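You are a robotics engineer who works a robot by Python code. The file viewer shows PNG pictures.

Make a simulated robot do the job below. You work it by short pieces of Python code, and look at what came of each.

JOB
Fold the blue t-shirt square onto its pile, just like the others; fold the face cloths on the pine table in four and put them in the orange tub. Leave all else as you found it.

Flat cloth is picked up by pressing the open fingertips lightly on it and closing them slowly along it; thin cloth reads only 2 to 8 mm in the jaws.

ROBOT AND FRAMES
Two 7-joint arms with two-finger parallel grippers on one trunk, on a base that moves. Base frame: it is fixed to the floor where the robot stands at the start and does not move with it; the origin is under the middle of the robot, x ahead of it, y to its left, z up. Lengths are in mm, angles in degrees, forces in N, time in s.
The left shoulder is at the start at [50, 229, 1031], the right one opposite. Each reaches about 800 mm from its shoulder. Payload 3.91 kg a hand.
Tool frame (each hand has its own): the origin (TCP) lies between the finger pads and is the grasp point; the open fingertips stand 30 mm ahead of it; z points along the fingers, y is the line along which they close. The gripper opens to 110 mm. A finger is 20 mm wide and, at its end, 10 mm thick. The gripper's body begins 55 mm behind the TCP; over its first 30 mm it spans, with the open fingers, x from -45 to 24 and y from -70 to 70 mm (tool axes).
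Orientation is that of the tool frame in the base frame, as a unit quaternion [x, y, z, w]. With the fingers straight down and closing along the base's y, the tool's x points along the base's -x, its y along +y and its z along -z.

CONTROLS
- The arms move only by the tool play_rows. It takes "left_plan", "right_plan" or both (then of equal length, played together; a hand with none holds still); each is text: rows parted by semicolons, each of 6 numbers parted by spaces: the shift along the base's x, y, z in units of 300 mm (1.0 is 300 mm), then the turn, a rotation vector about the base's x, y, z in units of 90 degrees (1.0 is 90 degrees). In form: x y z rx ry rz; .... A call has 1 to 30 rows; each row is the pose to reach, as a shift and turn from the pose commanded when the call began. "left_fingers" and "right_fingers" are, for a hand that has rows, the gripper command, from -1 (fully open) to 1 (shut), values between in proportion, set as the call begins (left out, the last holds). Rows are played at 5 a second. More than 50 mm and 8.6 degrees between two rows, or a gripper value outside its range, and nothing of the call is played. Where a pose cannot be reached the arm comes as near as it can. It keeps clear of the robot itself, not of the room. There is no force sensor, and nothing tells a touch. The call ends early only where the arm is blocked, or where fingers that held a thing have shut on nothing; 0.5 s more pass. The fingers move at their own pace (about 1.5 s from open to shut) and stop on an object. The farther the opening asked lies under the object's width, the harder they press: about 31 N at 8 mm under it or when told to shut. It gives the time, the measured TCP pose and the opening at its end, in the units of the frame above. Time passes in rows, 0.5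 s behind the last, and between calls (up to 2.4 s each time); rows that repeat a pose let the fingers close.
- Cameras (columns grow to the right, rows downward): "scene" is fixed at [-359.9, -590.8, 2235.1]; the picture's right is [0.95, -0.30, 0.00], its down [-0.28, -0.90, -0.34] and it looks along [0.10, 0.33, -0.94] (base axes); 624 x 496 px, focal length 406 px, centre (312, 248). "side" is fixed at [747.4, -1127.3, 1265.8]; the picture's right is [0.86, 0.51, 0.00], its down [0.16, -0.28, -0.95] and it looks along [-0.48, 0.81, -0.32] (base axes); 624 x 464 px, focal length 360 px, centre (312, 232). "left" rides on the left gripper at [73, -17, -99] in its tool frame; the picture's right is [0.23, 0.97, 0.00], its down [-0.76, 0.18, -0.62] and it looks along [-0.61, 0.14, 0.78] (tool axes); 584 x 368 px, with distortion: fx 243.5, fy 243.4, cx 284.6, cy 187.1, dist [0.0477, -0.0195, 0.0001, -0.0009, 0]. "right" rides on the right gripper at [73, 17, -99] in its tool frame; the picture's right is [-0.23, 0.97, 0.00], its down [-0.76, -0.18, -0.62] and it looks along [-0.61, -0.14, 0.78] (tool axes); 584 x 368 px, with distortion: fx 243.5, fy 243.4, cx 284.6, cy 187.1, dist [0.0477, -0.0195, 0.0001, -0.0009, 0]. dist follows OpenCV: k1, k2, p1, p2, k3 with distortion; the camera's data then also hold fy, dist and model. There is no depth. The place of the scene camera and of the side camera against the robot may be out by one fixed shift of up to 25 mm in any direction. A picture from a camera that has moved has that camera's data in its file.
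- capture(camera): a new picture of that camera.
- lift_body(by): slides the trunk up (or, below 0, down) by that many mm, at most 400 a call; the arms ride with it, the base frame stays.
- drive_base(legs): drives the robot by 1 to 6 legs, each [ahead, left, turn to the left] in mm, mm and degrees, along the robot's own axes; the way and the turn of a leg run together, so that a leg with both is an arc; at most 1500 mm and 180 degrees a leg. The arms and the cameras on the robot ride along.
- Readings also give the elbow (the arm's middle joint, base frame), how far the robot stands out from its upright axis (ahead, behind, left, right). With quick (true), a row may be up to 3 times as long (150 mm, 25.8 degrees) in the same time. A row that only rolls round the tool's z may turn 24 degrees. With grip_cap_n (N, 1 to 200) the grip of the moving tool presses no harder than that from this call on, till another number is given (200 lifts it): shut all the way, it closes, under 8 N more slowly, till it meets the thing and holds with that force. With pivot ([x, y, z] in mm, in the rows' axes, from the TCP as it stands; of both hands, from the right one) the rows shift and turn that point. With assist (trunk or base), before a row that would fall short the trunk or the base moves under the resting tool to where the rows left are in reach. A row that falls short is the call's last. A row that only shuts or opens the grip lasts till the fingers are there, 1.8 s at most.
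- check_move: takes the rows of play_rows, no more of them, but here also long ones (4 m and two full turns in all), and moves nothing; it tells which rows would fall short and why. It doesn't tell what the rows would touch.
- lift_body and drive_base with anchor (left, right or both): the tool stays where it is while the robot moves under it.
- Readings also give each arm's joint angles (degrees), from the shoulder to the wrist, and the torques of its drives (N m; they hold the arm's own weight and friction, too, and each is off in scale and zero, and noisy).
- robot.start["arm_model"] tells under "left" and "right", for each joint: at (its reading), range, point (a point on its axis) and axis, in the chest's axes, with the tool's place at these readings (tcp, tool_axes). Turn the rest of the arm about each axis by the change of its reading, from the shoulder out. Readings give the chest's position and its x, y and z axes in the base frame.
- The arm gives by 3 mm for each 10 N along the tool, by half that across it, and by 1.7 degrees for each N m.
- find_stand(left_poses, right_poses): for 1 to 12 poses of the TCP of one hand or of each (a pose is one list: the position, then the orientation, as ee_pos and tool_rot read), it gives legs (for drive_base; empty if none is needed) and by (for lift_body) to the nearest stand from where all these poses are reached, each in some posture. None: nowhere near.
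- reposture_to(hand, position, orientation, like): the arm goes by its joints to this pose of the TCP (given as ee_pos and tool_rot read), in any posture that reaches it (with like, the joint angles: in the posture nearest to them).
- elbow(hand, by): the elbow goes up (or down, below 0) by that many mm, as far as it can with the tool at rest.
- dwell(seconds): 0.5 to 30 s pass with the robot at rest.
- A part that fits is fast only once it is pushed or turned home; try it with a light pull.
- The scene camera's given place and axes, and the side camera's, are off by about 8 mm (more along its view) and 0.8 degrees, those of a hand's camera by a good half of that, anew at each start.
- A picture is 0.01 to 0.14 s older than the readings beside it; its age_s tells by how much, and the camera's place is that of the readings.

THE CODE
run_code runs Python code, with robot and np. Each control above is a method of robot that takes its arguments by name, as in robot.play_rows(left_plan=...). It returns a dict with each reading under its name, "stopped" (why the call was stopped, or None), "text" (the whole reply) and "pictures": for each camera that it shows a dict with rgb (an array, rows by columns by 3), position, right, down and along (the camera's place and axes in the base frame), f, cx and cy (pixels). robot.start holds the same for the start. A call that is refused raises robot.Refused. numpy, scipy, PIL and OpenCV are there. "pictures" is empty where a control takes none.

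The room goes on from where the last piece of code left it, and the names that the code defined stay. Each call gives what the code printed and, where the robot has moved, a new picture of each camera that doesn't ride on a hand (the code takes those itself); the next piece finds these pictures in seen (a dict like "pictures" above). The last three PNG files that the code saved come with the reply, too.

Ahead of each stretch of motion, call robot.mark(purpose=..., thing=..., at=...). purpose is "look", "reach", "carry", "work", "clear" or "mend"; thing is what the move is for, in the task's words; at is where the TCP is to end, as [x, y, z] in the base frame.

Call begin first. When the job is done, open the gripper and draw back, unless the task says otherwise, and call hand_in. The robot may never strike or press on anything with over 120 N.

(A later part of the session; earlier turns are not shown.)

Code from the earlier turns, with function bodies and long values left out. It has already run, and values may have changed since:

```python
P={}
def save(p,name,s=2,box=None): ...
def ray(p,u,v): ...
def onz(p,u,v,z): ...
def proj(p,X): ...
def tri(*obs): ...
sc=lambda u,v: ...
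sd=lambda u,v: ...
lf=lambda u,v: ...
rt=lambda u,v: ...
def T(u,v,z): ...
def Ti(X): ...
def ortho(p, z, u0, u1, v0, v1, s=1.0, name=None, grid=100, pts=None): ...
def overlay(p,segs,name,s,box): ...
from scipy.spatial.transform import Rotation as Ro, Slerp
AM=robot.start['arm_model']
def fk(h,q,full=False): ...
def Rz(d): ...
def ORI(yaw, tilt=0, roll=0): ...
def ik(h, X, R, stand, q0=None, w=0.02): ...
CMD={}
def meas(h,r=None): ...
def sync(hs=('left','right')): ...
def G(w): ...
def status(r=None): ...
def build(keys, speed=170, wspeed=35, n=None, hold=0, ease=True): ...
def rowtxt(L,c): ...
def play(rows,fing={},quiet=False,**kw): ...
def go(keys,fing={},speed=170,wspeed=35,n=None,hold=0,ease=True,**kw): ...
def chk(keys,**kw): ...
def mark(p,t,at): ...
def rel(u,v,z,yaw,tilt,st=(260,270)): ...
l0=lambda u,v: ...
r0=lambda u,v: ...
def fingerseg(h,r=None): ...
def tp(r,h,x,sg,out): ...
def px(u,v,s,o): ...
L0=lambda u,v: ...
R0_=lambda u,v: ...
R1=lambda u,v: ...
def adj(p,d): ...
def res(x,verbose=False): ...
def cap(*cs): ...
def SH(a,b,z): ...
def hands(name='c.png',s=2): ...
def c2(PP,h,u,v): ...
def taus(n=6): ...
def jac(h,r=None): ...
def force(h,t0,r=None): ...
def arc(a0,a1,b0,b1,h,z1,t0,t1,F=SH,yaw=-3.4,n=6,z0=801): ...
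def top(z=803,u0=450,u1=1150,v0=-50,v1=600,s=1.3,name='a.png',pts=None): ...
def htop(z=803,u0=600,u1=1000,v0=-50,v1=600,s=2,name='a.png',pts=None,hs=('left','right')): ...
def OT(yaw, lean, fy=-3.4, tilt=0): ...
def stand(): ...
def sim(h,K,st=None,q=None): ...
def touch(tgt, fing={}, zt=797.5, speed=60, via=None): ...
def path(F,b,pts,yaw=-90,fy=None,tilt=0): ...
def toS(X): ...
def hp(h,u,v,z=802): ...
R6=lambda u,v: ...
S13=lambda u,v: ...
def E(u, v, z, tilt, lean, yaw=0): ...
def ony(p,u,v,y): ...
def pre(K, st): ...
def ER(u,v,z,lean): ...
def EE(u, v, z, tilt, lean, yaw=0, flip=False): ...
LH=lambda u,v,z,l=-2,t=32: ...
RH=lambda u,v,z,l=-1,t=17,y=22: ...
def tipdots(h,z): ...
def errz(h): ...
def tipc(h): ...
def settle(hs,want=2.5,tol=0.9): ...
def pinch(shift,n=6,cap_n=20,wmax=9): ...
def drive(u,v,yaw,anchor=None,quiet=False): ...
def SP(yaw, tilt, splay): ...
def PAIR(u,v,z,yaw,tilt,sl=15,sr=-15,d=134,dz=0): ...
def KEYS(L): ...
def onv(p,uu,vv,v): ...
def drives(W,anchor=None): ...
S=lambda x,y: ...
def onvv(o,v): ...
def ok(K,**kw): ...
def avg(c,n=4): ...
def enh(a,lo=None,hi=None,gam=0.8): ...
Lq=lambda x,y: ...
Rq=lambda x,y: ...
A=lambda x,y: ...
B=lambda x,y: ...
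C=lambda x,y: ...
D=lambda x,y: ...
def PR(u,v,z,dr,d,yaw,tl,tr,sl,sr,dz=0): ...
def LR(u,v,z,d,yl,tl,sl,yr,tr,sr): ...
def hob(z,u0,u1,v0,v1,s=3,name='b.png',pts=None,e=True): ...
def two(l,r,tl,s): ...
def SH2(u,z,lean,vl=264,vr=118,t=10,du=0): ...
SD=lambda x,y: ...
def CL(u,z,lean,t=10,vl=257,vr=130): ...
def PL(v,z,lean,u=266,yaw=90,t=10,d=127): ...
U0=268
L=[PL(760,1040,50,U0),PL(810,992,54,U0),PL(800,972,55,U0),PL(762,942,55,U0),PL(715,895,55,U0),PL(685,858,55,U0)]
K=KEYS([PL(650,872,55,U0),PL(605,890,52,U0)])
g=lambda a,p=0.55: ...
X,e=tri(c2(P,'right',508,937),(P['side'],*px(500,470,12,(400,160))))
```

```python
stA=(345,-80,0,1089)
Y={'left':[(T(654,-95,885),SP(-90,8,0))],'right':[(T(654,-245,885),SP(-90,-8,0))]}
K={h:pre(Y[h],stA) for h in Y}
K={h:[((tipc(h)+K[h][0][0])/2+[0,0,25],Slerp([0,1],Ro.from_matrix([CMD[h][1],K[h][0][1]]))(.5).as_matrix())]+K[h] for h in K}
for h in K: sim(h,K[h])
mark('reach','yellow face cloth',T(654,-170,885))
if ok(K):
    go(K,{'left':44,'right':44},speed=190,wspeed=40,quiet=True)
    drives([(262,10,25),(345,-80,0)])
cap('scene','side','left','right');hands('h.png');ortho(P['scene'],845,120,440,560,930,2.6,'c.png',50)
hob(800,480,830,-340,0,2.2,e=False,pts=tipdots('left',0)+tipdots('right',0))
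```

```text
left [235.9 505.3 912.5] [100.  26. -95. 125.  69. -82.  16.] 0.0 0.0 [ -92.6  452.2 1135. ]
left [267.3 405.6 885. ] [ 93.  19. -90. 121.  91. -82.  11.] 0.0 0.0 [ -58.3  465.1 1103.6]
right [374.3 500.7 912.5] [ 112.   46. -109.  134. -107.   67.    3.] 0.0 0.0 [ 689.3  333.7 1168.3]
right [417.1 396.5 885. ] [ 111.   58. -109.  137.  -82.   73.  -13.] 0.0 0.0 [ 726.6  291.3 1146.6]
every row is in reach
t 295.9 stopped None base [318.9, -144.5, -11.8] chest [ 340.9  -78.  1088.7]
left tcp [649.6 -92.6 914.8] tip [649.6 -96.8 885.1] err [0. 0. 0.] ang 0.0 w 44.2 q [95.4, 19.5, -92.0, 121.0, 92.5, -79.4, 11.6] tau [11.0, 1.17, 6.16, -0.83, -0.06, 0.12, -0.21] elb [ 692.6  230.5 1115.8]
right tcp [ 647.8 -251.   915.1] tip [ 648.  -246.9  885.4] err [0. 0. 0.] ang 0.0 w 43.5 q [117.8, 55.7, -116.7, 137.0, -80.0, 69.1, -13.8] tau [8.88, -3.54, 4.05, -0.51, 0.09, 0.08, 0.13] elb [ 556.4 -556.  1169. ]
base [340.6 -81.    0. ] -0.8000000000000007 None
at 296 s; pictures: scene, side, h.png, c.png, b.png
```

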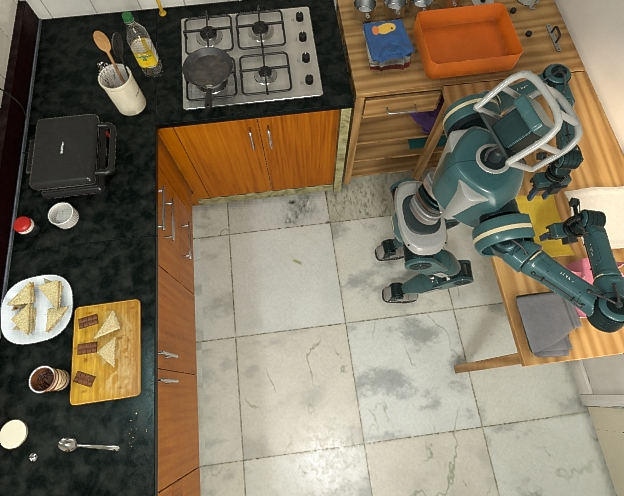

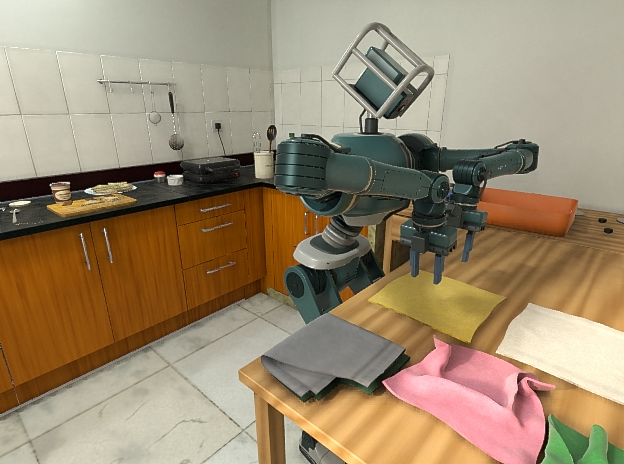

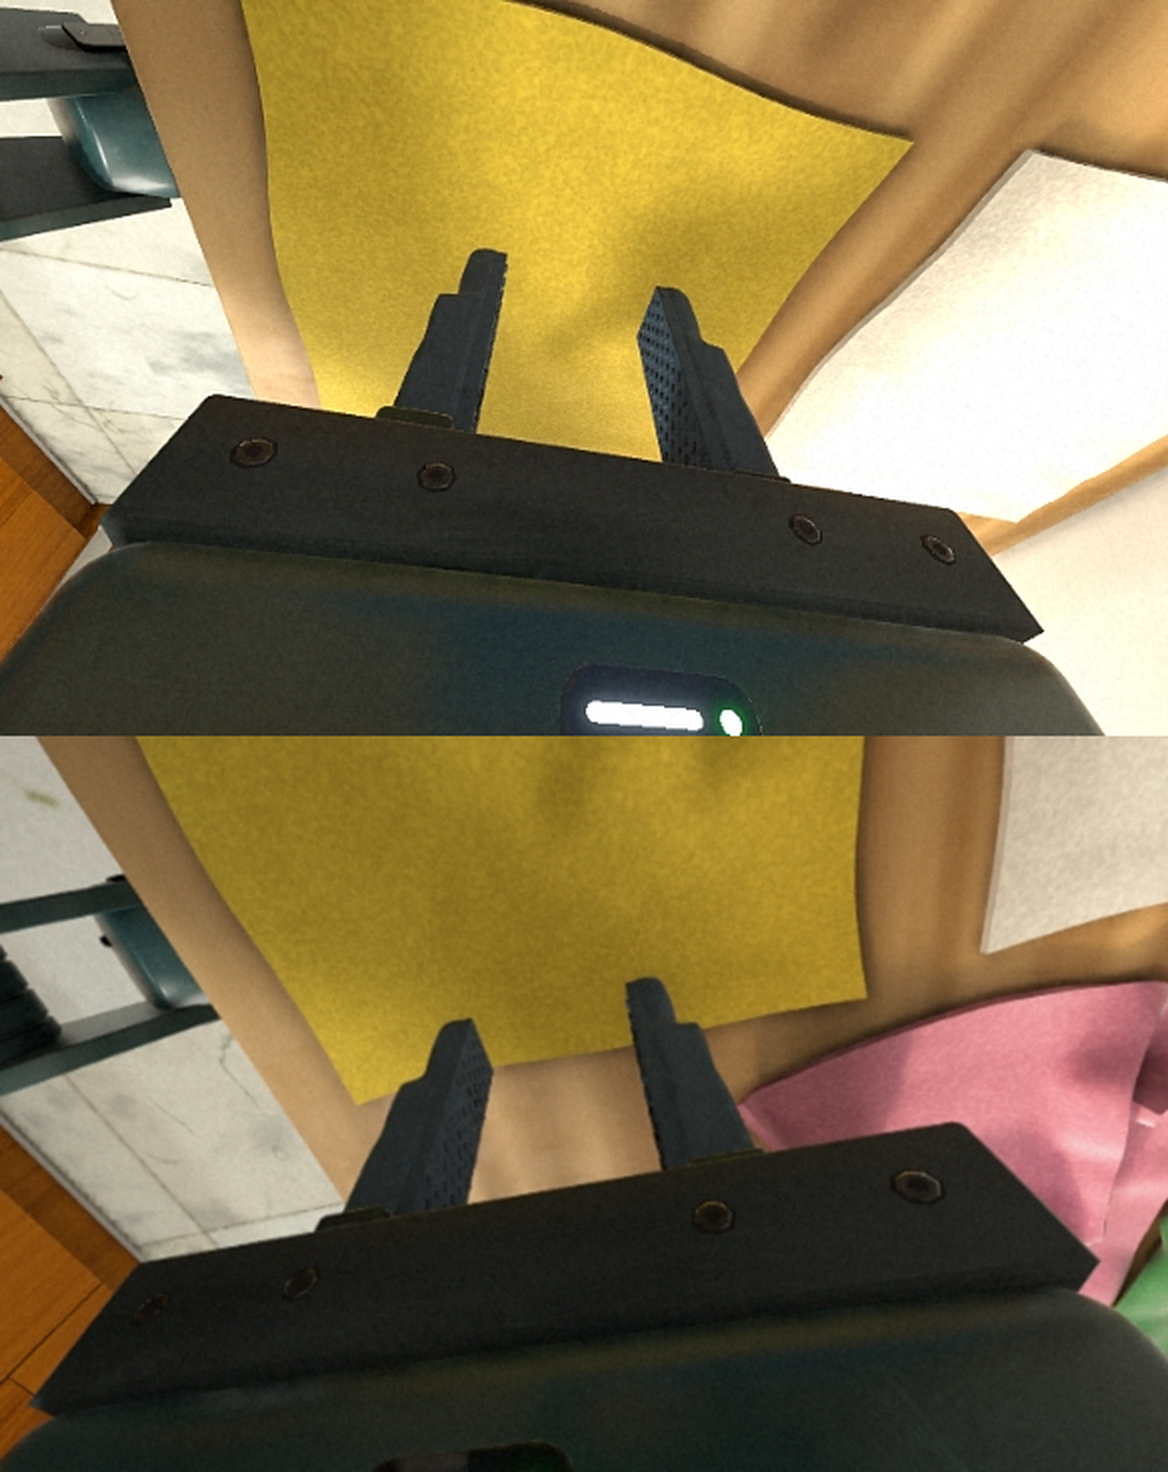

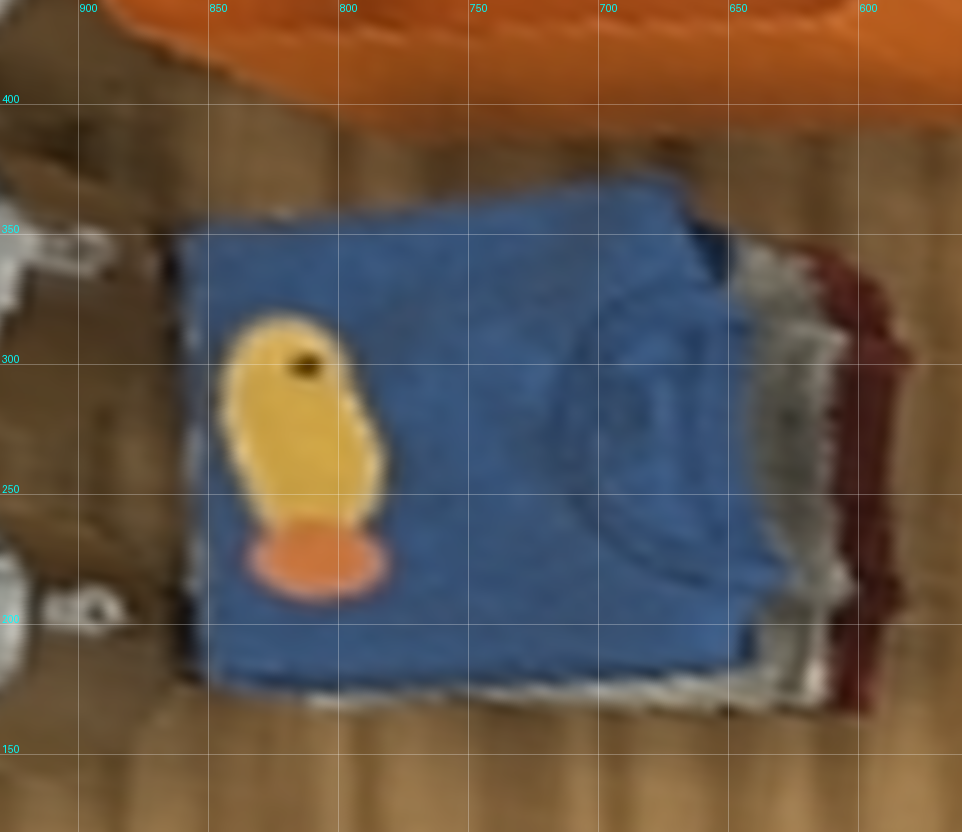

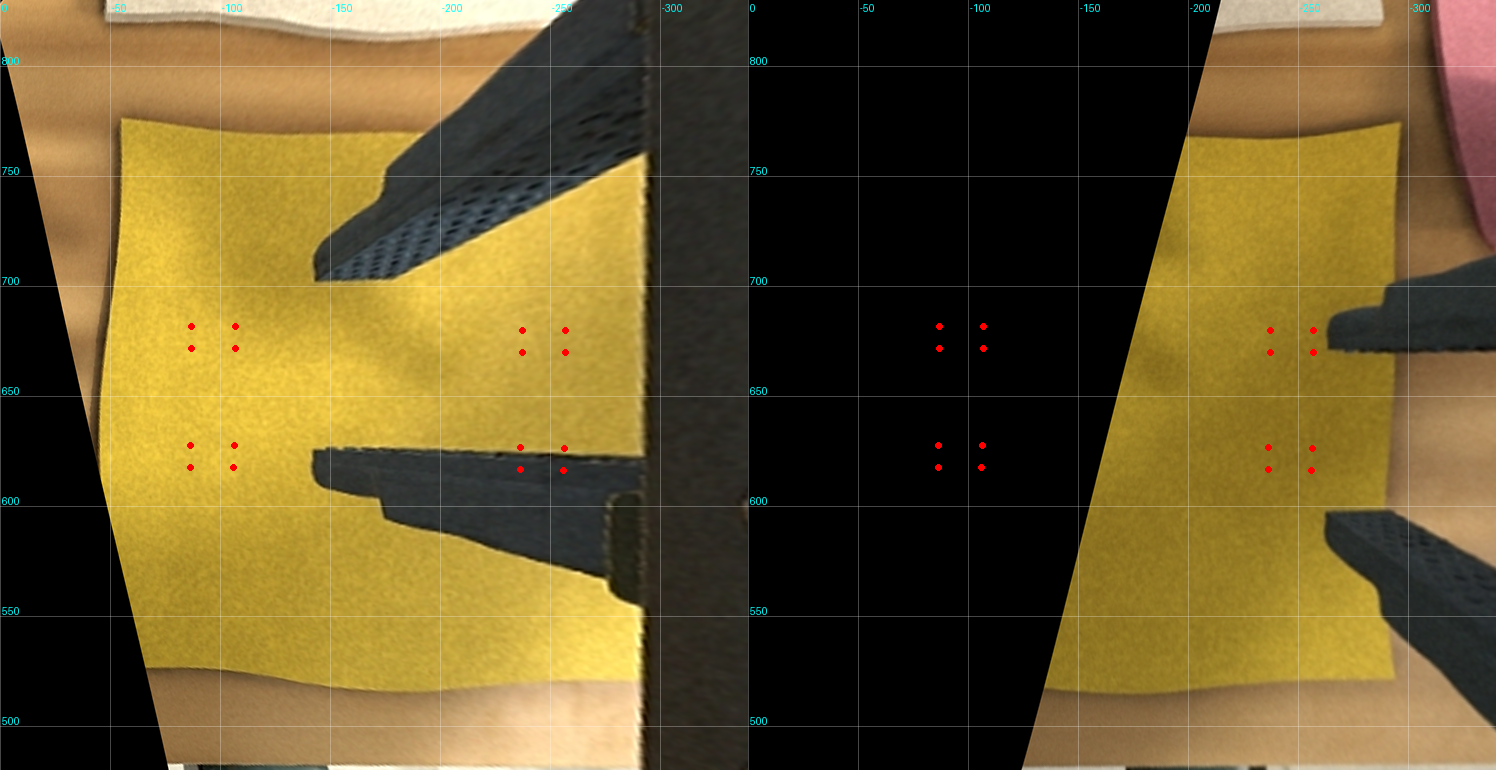

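```python
cap('scene','side','left','right');status()
top(802,430,1180,-720,100,1.1,'a.png')
hob(802,450,1150,-400,50,1.5,'b.png',e=False)
save(np.vstack([P['scene']['rgb'],P['side']['rgb']]),'c.png',1.7)
```

```text
t 295.9 stopped None base [318.9, -144.5, -11.8] chest [ 340.9  -78.  1088.7]
left tcp [649.6 -92.6 914.8] tip [649.6 -96.8 885.1] err [0. 0. 0.] ang 0.0 w 44.2 q [95.4, 19.5, -92.0, 121.0, 92.5, -79.4, 11.6] tau [11.0, 1.17, 6.16, -0.83, -0.06, 0.12, -0.21] elb [ 692.6  230.5 1115.8]
right tcp [ 647.8 -251.   915.1] tip [ 648.  -246.9  885.4] err [0. 0. 0.] ang 0.0 w 43.5 q [117.8, 55.7, -116.7, 137.0, -80.0, 69.1, -13.8] tau [8.88, -3.54, 4.05, -0.51, 0.09, 0.08, 0.13] elb [ 556.4 -556.  1169. ]
at 296 s; pictures: a.png, b.png, c.png
```

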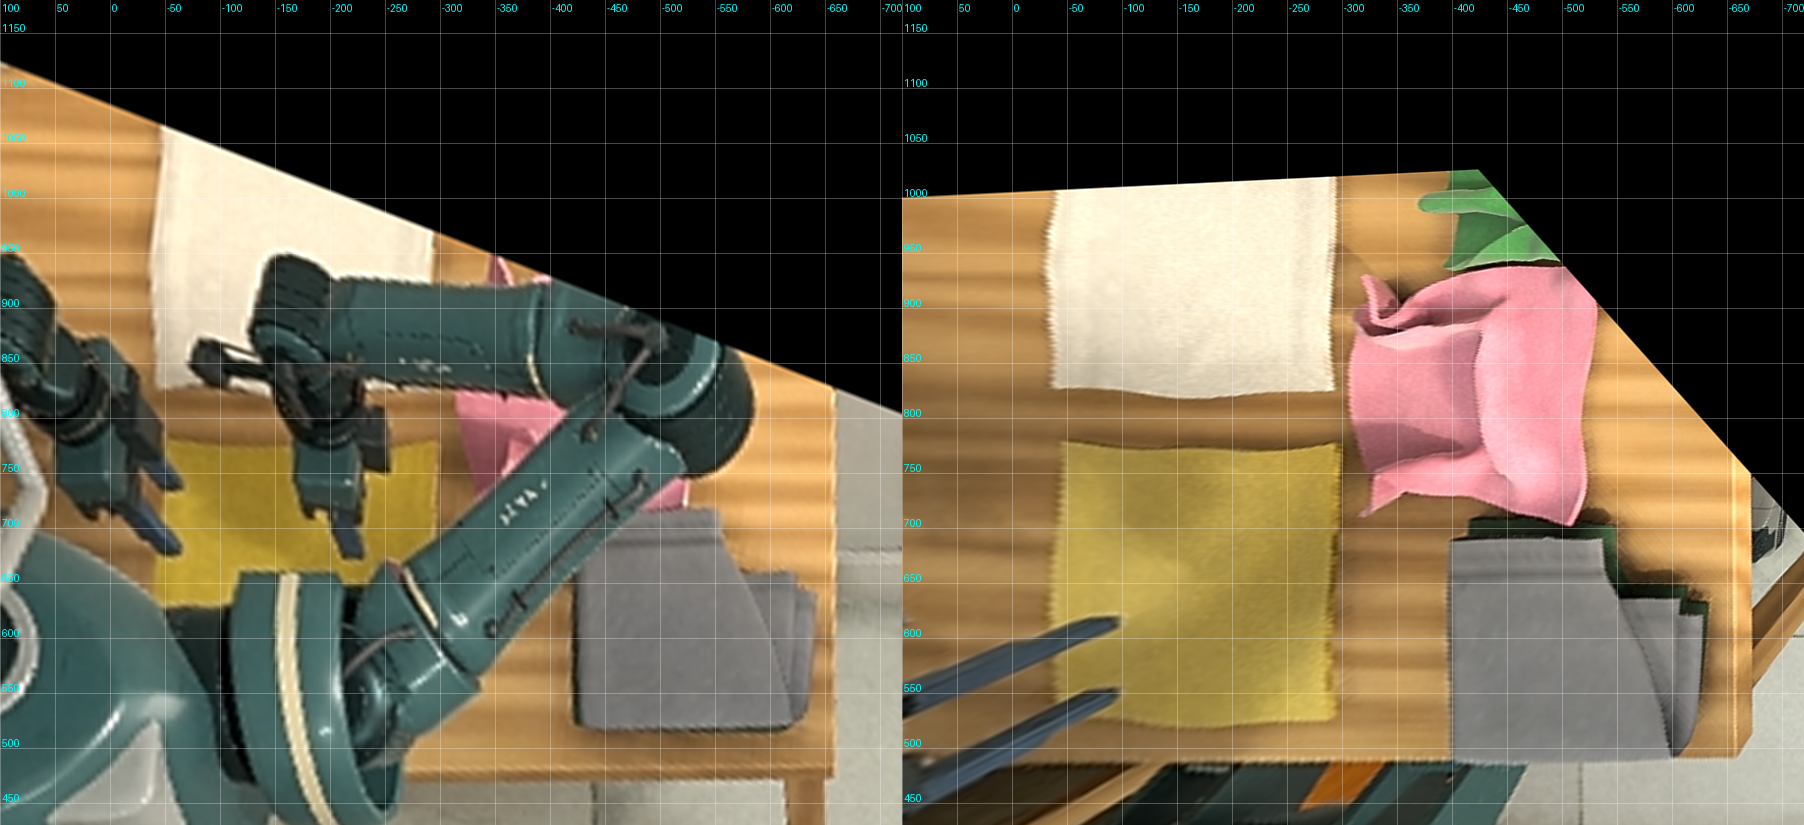

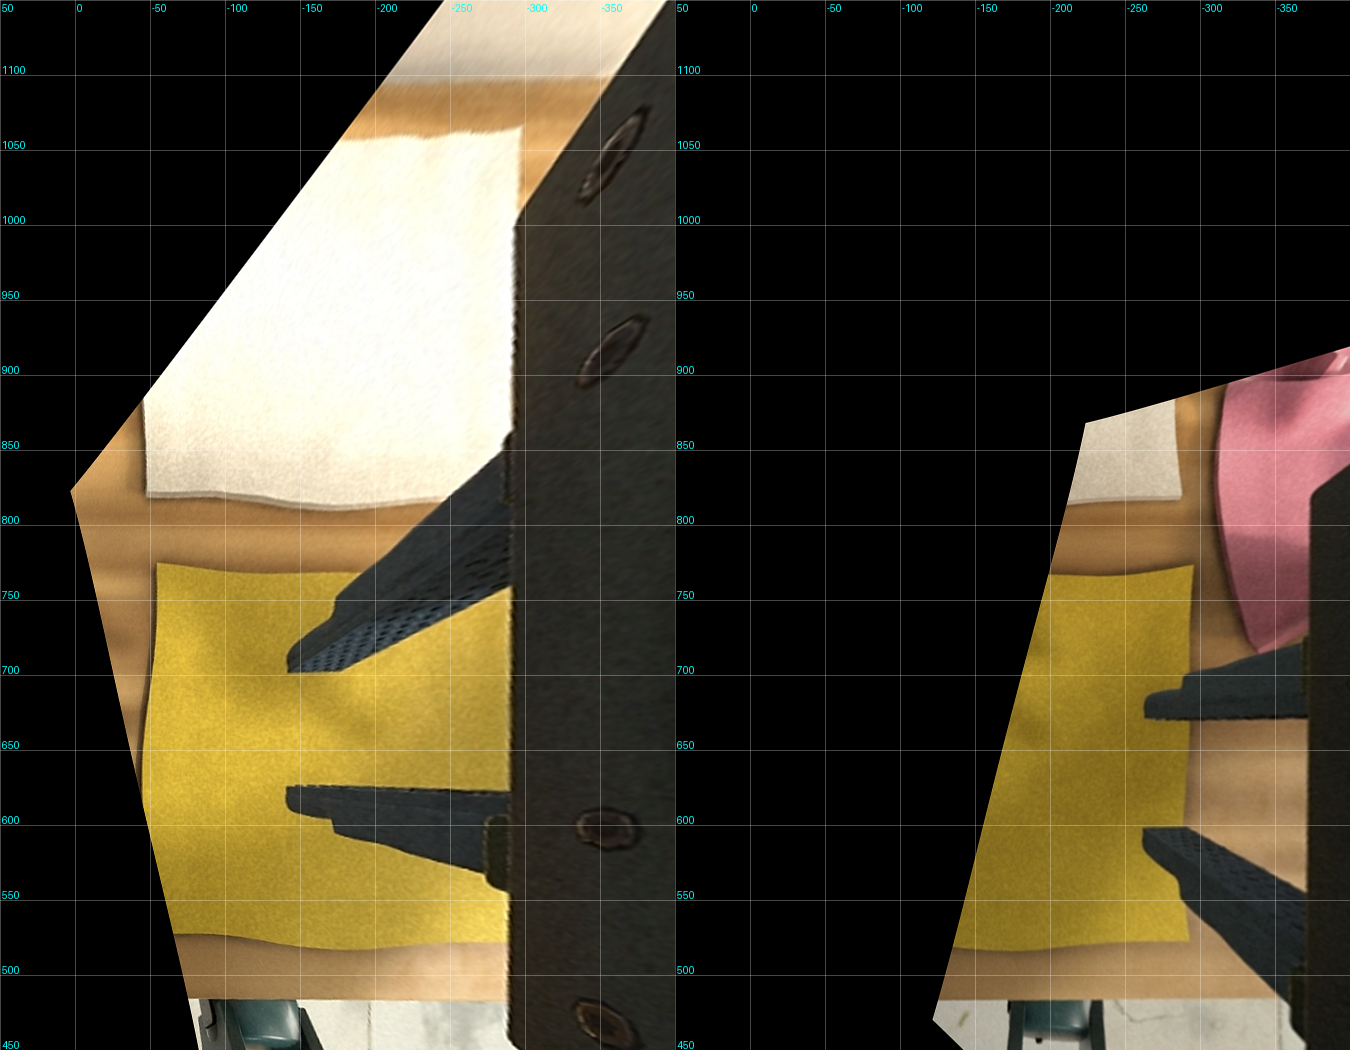

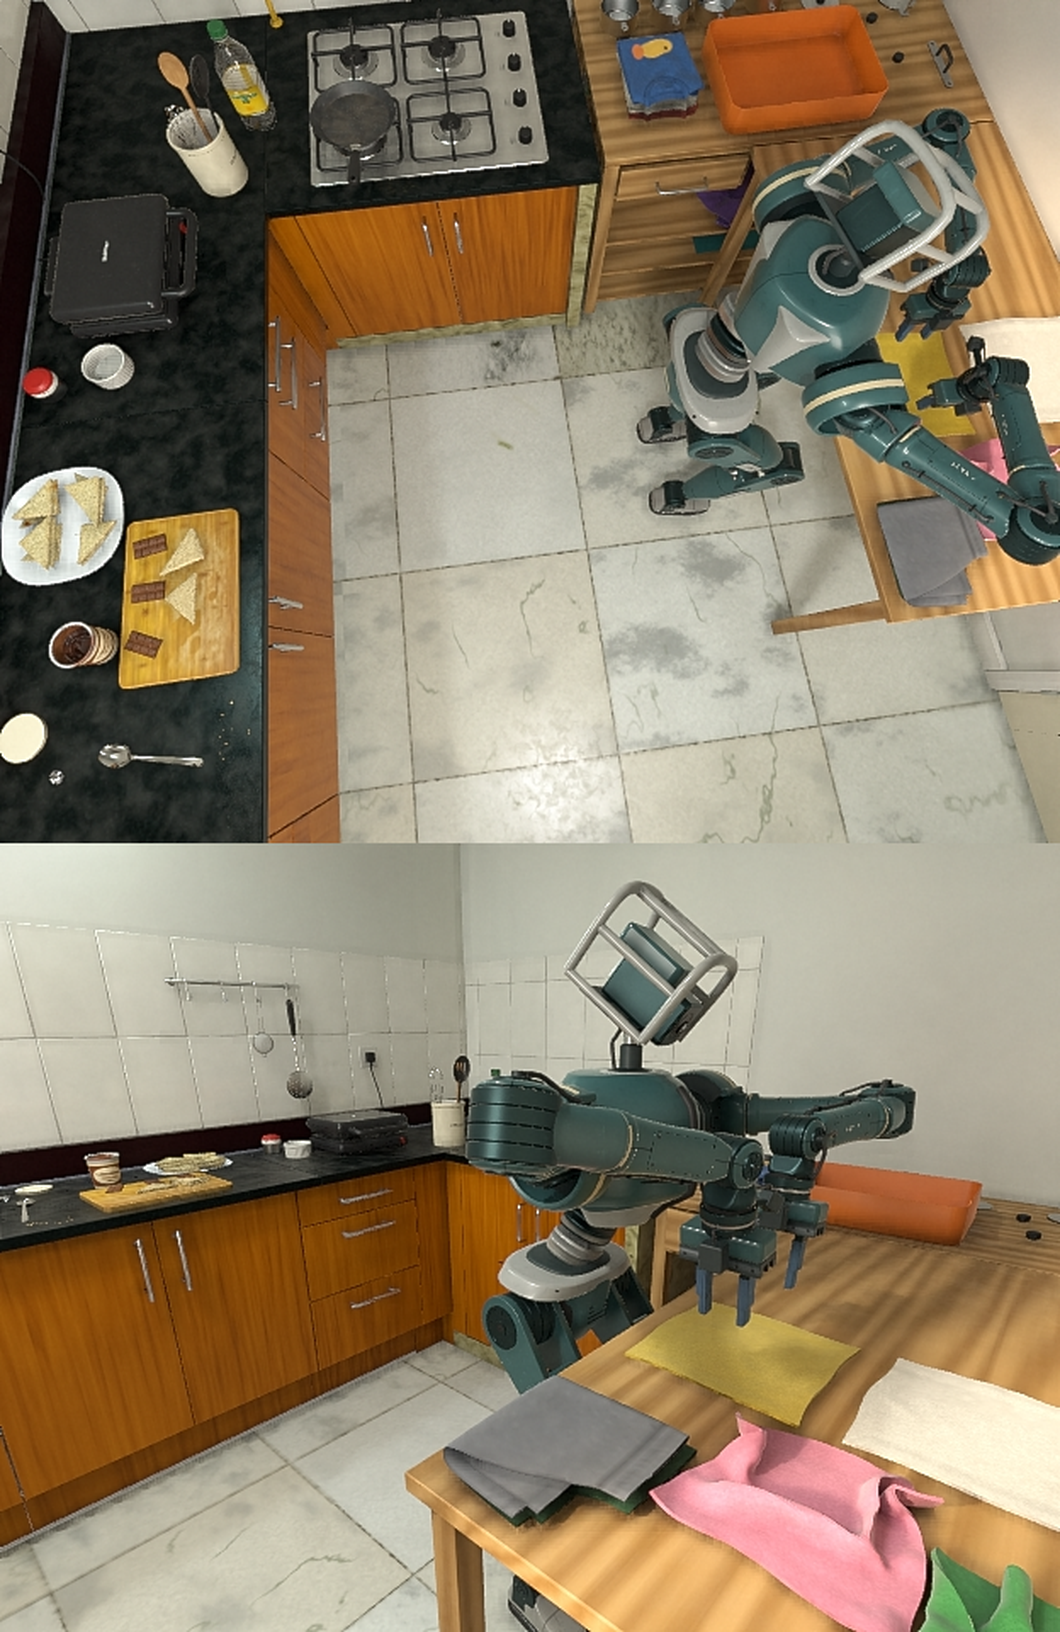

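```python
def Y2(u,z,lean,vl=-84,vr=-256,t=8,du=0): return SH2(u,z,lean,vl,vr,t,du)
# lay-down candidates (no motion)
for sg,u0 in((-1,560),):
    K=KEYS([Y2(648,802,0),Y2(600,880,0),Y2(u0,925,sg*10),Y2(u0+40,905,sg*25),Y2(u0+90,850,sg*38),Y2(u0+128,812,sg*45)])
    ok(K)
    for h in K: sim(h,K[h])
K=KEYS([Y2(648,802,0),Y2(700,880,0),Y2(780,925,10),Y2(740,905,25),Y2(690,850,38),Y2(652,812,45)])
ok(K)
for h in K: sim(h,K[h])
print(AM['left']['range'],AM['right']['range'])
```

```text
right hand would fall short: row 7, 8, 9 (row 7: joint 4 at its end (1 is at the shoulder); short by 18.0 mm and 0.0 degrees; another posture of the arm reaches the last pose; with assist the robot looks for a place from which the rows are in reach)
left [648. -84. 802.] [  87.   21. -101.  122.   79.  -73.   13.] 0.0 0.0 [ 690.9  240.  1069.7]
left [600. -84. 880.] [ 95.  20. -92. 131.  90. -79.  22.] 0.0 0.0 [ 692.5  232.1 1115.3]
left [560. -84. 925.] [ 96.  20. -84. 130. 106. -81.  21.] 0.0 0.0 [ 692.   231.3 1123.2]
left [600. -84. 905.] [ 87.  22. -85. 115. 114. -86.   2.] 0.0 0.0 [ 690.2  243.2 1076.1]
left [650. -84. 850.] [ 78.  18. -87.  93. 117. -93. -17.] 0.0 0.0 [ 689.5  225.  1028.5]
left [688. -84. 812.] [ 74.  12. -88.  74. 118. -99. -29.] 0.0 0.0 [ 689.7  193.2 1003.6]
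right [ 648. -256.  802.] [ 106.   55. -125.  135.  -97.   61.  -13.] 0.0 0.0 [ 570.8 -554.9 1131.7]
right [ 600. -256.  880.] [ 127.   56. -127.  142.  -76.   65.  -15.] 12.2 3.3 [ 540.4 -558.  1191.2]
right [ 560. -256.  925.] [ 139.   55. -129.  142.  -55.   70.  -22.] 10.8 2.7 [ 518.3 -554.9 1224. ]
right [ 600. -256.  905.] [ 127.   49. -130.  127.  -49.   74.  -34.] 0.0 0.0 [ 563.9 -534.  1207.9]
right [ 650. -256.  850.] [ 110.   38. -130.  105.  -44.   80.  -48.] 0.0 0.0 [ 626.3 -491.7 1164.3]
right [ 688. -256.  812.] [ 100.   30. -129.   86.  -41.   88.  -57.] 0.0 0.0 [ 659.1 -454.5 1124.4]
left hand would fall short: row 18 (row 18: the arm would meet the robot's body; short by 8.0 mm and 1.0 degrees; the last pose is in reach with the trunk moved by 100.0 mm; with assist the robot looks for a place from which the rows are in reach)
right hand would fall short: row 14, 15, 16, 17, 18 (row 14: joint 4 at its end (1 is at the shoulder); short by 34.0 mm and 5.0 degrees; the last pose is in reach with the trunk moved by 100.0 mm; with assist the robot looks for a place from which the rows are in reach)
left [648. -84. 802.] [  87.   21. -101.  122.   79.  -73.   13.] 0.0 0.0 [ 690.9  240.  1069.7]
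left [700. -84. 880.] [ 94.  23. -92. 114.  93. -80.   2.] 0.0 0.0 [ 688.7  246.9 1107.7]
left [780. -84. 925.] [ 99.  22. -91. 104.  90. -81.  -5.] 0.0 0.0 [ 687.3  241.8 1134.8]
left [740. -84. 905.] [ 99.  21. -95. 123.  69. -83.  17.] 0.0 0.0 [ 688.4  240.1 1131.2]
left [690. -84. 850.] [  91.   12. -107.  135.   44.  -94.   39.] 0.0 0.0 [ 701.7  193.1 1090.5]
left [652. -84. 812.] [  84.    2. -117.  136.   31. -106.   51.] 0.0 0.0 [ 701.9  141.4 1047.8]
right [ 648. -256.  802.] [ 106.   55. -125.  135.  -97.   61.  -13.] 0.0 0.0 [ 570.8 -554.9 1131.7]
right [ 700. -256.  880.] [ 114.   54. -116.  126.  -79.   70.  -24.] 0.0 0.0 [ 568.6 -549.5 1161.5]
right [ 780. -256.  925.] [ 117.   50. -113.  116.  -80.   70.  -27.] 0.0 0.0 [ 578.5 -535.6 1178.7]
right [ 740. -256.  905.] [ 115.   58. -114.  137. -107.   66.   -6.] 0.0 0.0 [ 550.4 -563.1 1157.9]
right [ 690. -256.  850.] [ 117.   47. -136.  142. -135.   59.   20.] 40.0 7.5 [ 586.7 -529.2 1176.9]
right [ 652. -256.  812.] [  98.   22. -145.  142. -162.   89.   57.] 63.6 8.5 [ 678.1 -415.3 1112.2]
[[-66.0, 170.0], [-23.0, 147.0], [-147.0, 147.0], [2.0, 144.0], [-164.0, 164.0], [-115.0, 115.0], [-172.0, 172.0]] [[-66.0, 170.0], [-23.0, 147.0], [-147.0, 147.0], [2.0, 144.0], [-164.0, 164.0], [-115.0, 115.0], [-172.0, 172.0]]
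at 296 s; pictures: scene, side
```

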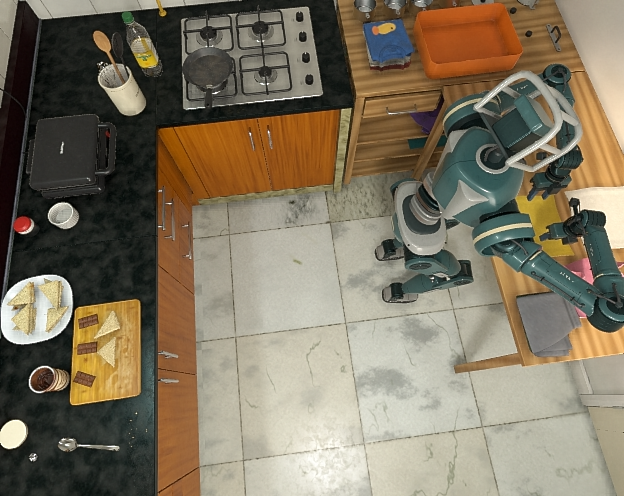

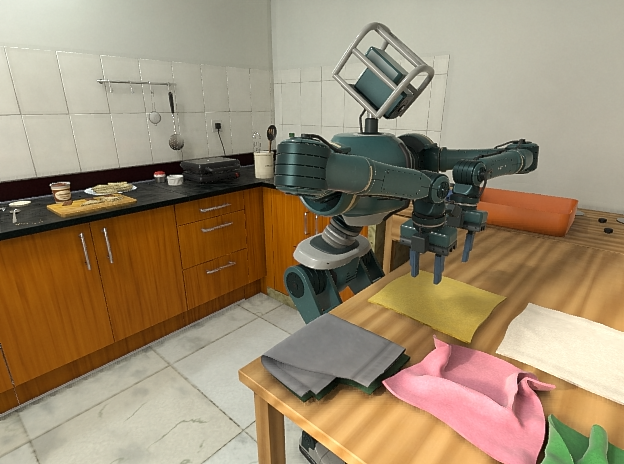

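```python
mark('reach','yellow face cloth',T(648,-84,830))
K=KEYS([Y2(648,830,0,du=-2.5),Y2(648,799.5,0,du=-2.5)])
go(K,speed=130,quiet=True);print({h:errz(h) for h in K})
settle(['left','right'],2.2)
status()
```

```text
{'left': np.float64(1.9919579377528862), 'right': np.float64(2.8919579377528635)}
press {'left': np.float64(2.0), 'right': np.float64(2.9)}
t 297.2 stopped None base [319.0, -144.8, -11.8] chest [ 340.5  -78.6 1089.6]
left tcp [648.5 -81.  831.2] tip [648.5 -85.2 801.5] err [ 0.5 -1.1  2. ] ang 0.3 w 44.2 q [86.5, 21.2, -101.0, 121.5, 78.8, -73.5, 12.2] tau [9.37, -0.15, 4.18, 0.1, 0.27, 0.08, -0.25] elb [ 691.   239.1 1068.1]
right tcp [ 644.7 -260.6  832.1] tip [ 644.8 -256.5  802.4] err [-0.8 -0.4  2.9] ang 0.4 w 43.5 q [106.5, 55.0, -125.0, 135.9, -97.5, 60.8, -11.6] tau [7.23, -2.45, 2.11, 0.74, -0.03, -0.2, 0.03] elb [ 571.3 -555.3 1133.1]
at 297 s; pictures: scene, side
```

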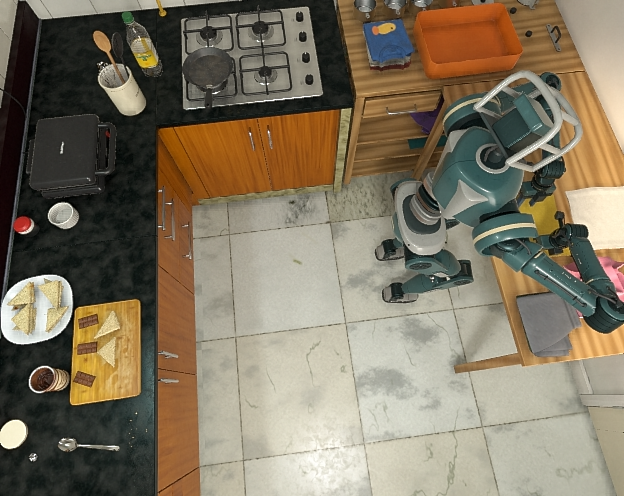

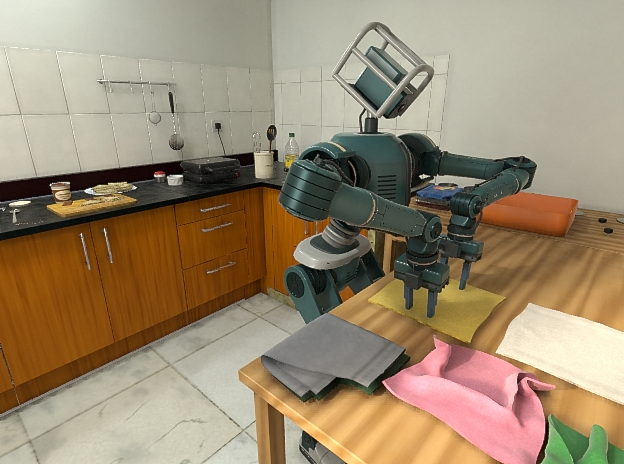

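```python
mark('work','yellow face cloth',T(648,-84,830))
Z=np.zeros(3)
pinch({'left':Z,'right':Z},n=4,cap_n=20)
cap('scene','side','left','right');hands('a.png',1.6);save(P['side'],'b.png',4,(340,230,560,360))
hob(802,480,830,-330,0,2,'c.png',e=False)
```

```text
w {'left': 4.8, 'right': 4.8} 300.0
at 300 s; pictures: scene, side, a.png, b.png, c.png
```

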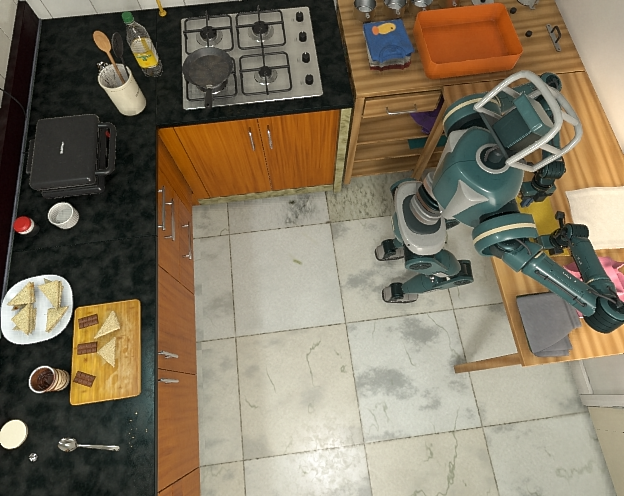

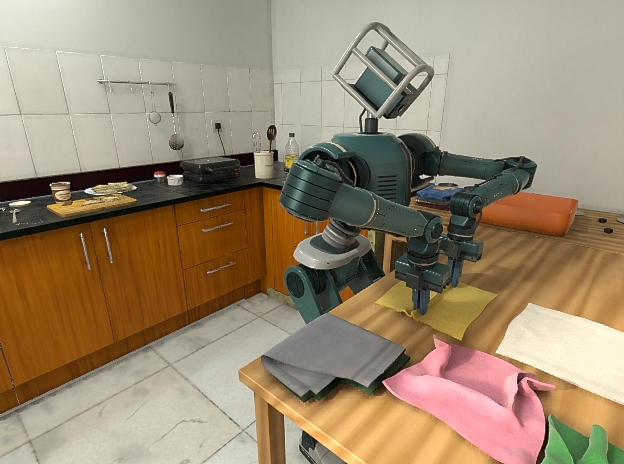

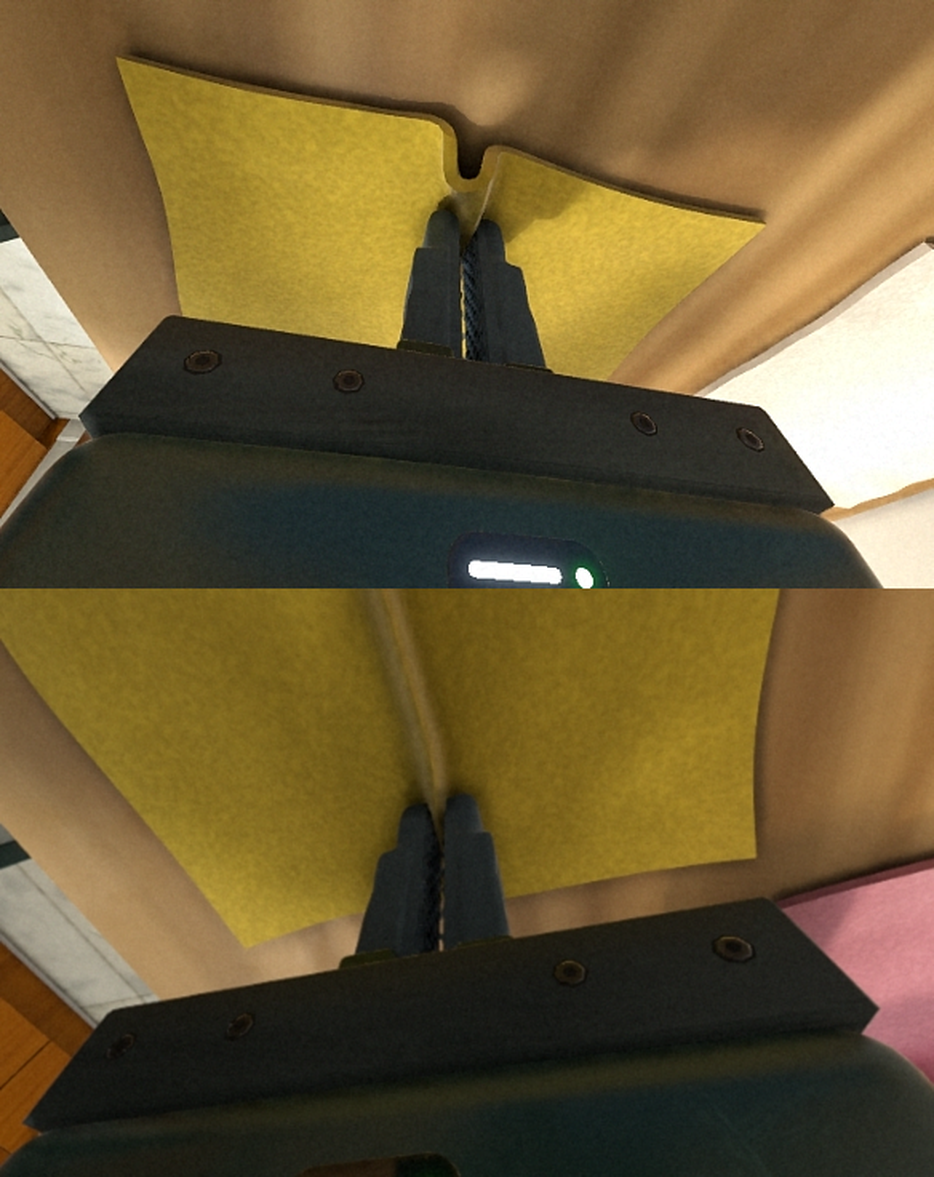

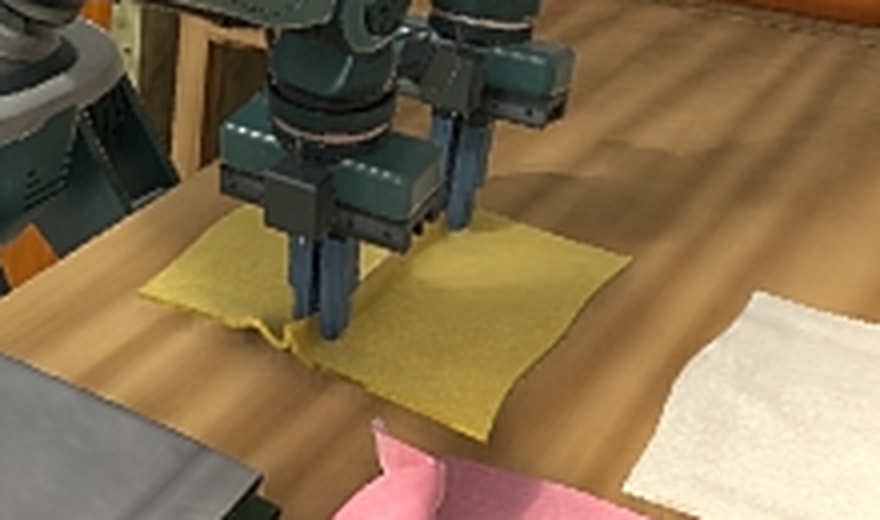

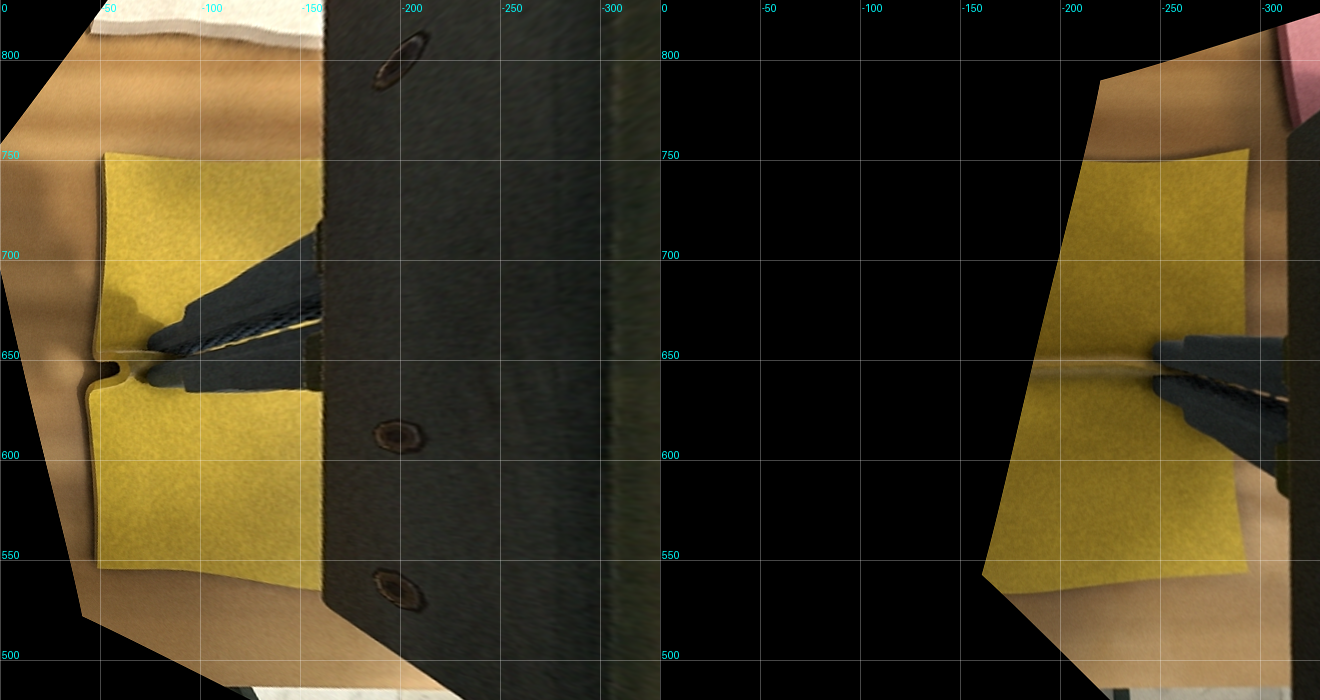

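```python
K=KEYS([Y2(648,850,0,du=-2.5),Y2(640,925,-10,du=-2.5)])
if ok(K,speed=130):
    mark('work','yellow face cloth',T(640,-84,955))
    go(K,speed=130)
cap('scene','side','left','right');hands('a.png',1.6);save(P['side'],'b.png',4,(340,200,560,360))
```

```text
every row is in reach
t 301.9 stopped None base [319.1, -144.8, -11.8] chest [ 341.4  -78.5 1089. ]
left tcp [645.7 -80.7 954.6] tip [640.4 -84.9 925.4] err [ 0.4 -0.8  0.3] ang 0.4 w 4.8 q [95.6, 22.4, -85.7, 116.9, 106.8, -84.4, 4.4] tau [11.14, 0.61, 6.18, -1.49, 0.35, -0.2, -0.18] elb [ 689.   245.2 1119. ]
right tcp [ 642.8 -260.2  954.3] tip [ 637.5 -256.   925.1] err [ 0.1 -0.1  0. ] ang 0.2 w 4.8 q [119.8, 56.2, -112.2, 130.3, -63.1, 78.4, -23.7] tau [9.16, -3.88, 3.94, -0.94, 0.26, 0.26, 0.07] elb [ 551.6 -558.  1176.2]
at 302 s; pictures: scene, side, a.png, b.png
```

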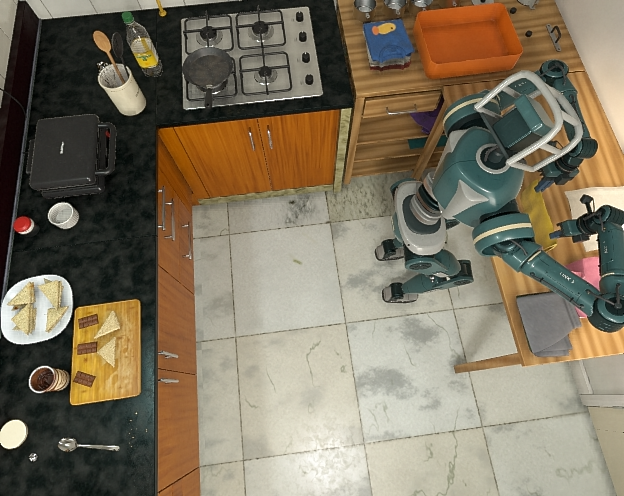

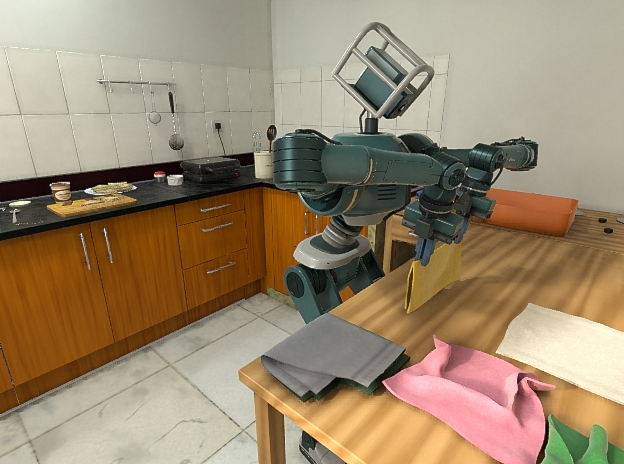

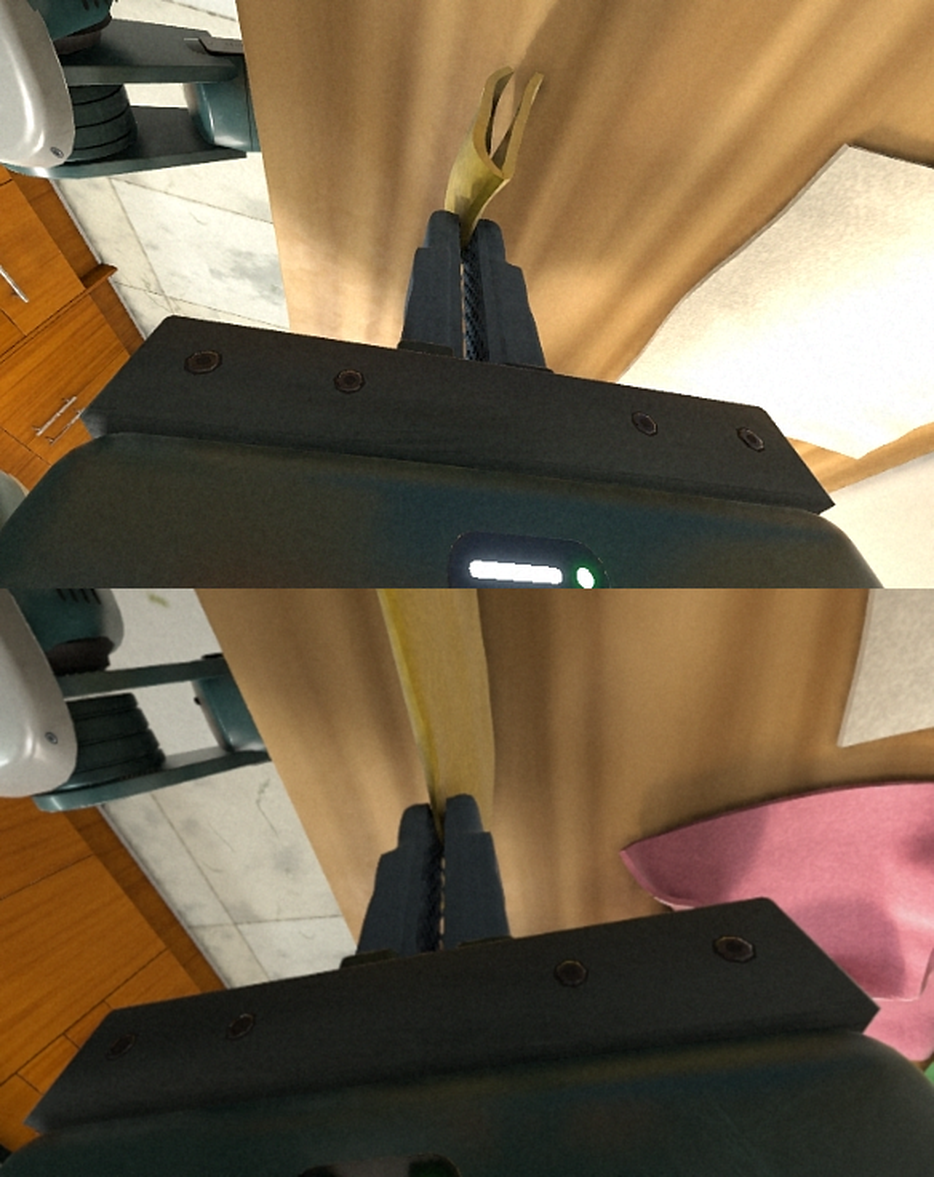

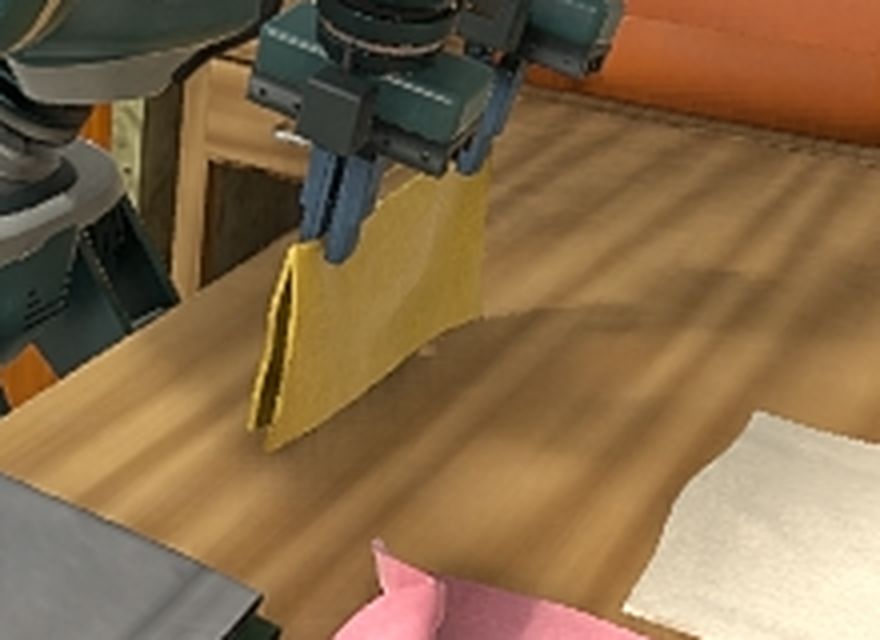

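```python
D=-2.5
K=KEYS([Y2(655,903,-20,du=D),Y2(682,888,-30,du=D),Y2(728,846,-40,du=D),Y2(760,817,-45,du=D)])
if ok(K,speed=120):
    mark('work','yellow face cloth',T(781,-81,838))
    go(K,speed=120)
cap('scene','side','left','right');hands('a.png',1.6);save(P['side'],'b.png',4,(360,200,600,360))
hob(806,560,850,-330,0,2,'c.png',e=False)
```

```text
every row is in reach
t 307.0 stopped None base [319.0, -144.8, -11.8] chest [ 341.4  -78.8 1088.3]
left tcp [781.9 -82.1 837.7] tip [760.8 -85.1 816.7] err [ 0.7 -1.1 -0.3] ang 0.1 w 4.8 q [77.6, 2.2, -90.4, 47.0, 118.8, -107.5, -44.0] tau [14.84, -0.49, 4.56, 0.03, 0.59, -0.68, -0.25] elb [ 697.6  136.6 1020.9]
right tcp [ 778.2 -259.8  837.6] tip [ 757.  -256.9  816.6] err [-0.5 -0.8 -0.4] ang 0.1 w 4.8 q [90.6, 24.7, -116.0, 64.1, -47.3, 101.8, -60.6] tau [15.84, -0.85, 4.39, -0.25, 0.43, 0.59, 0.1] elb [ 675.6 -425.7 1082. ]
at 307 s; pictures: scene, side, a.png, b.png, c.png
```

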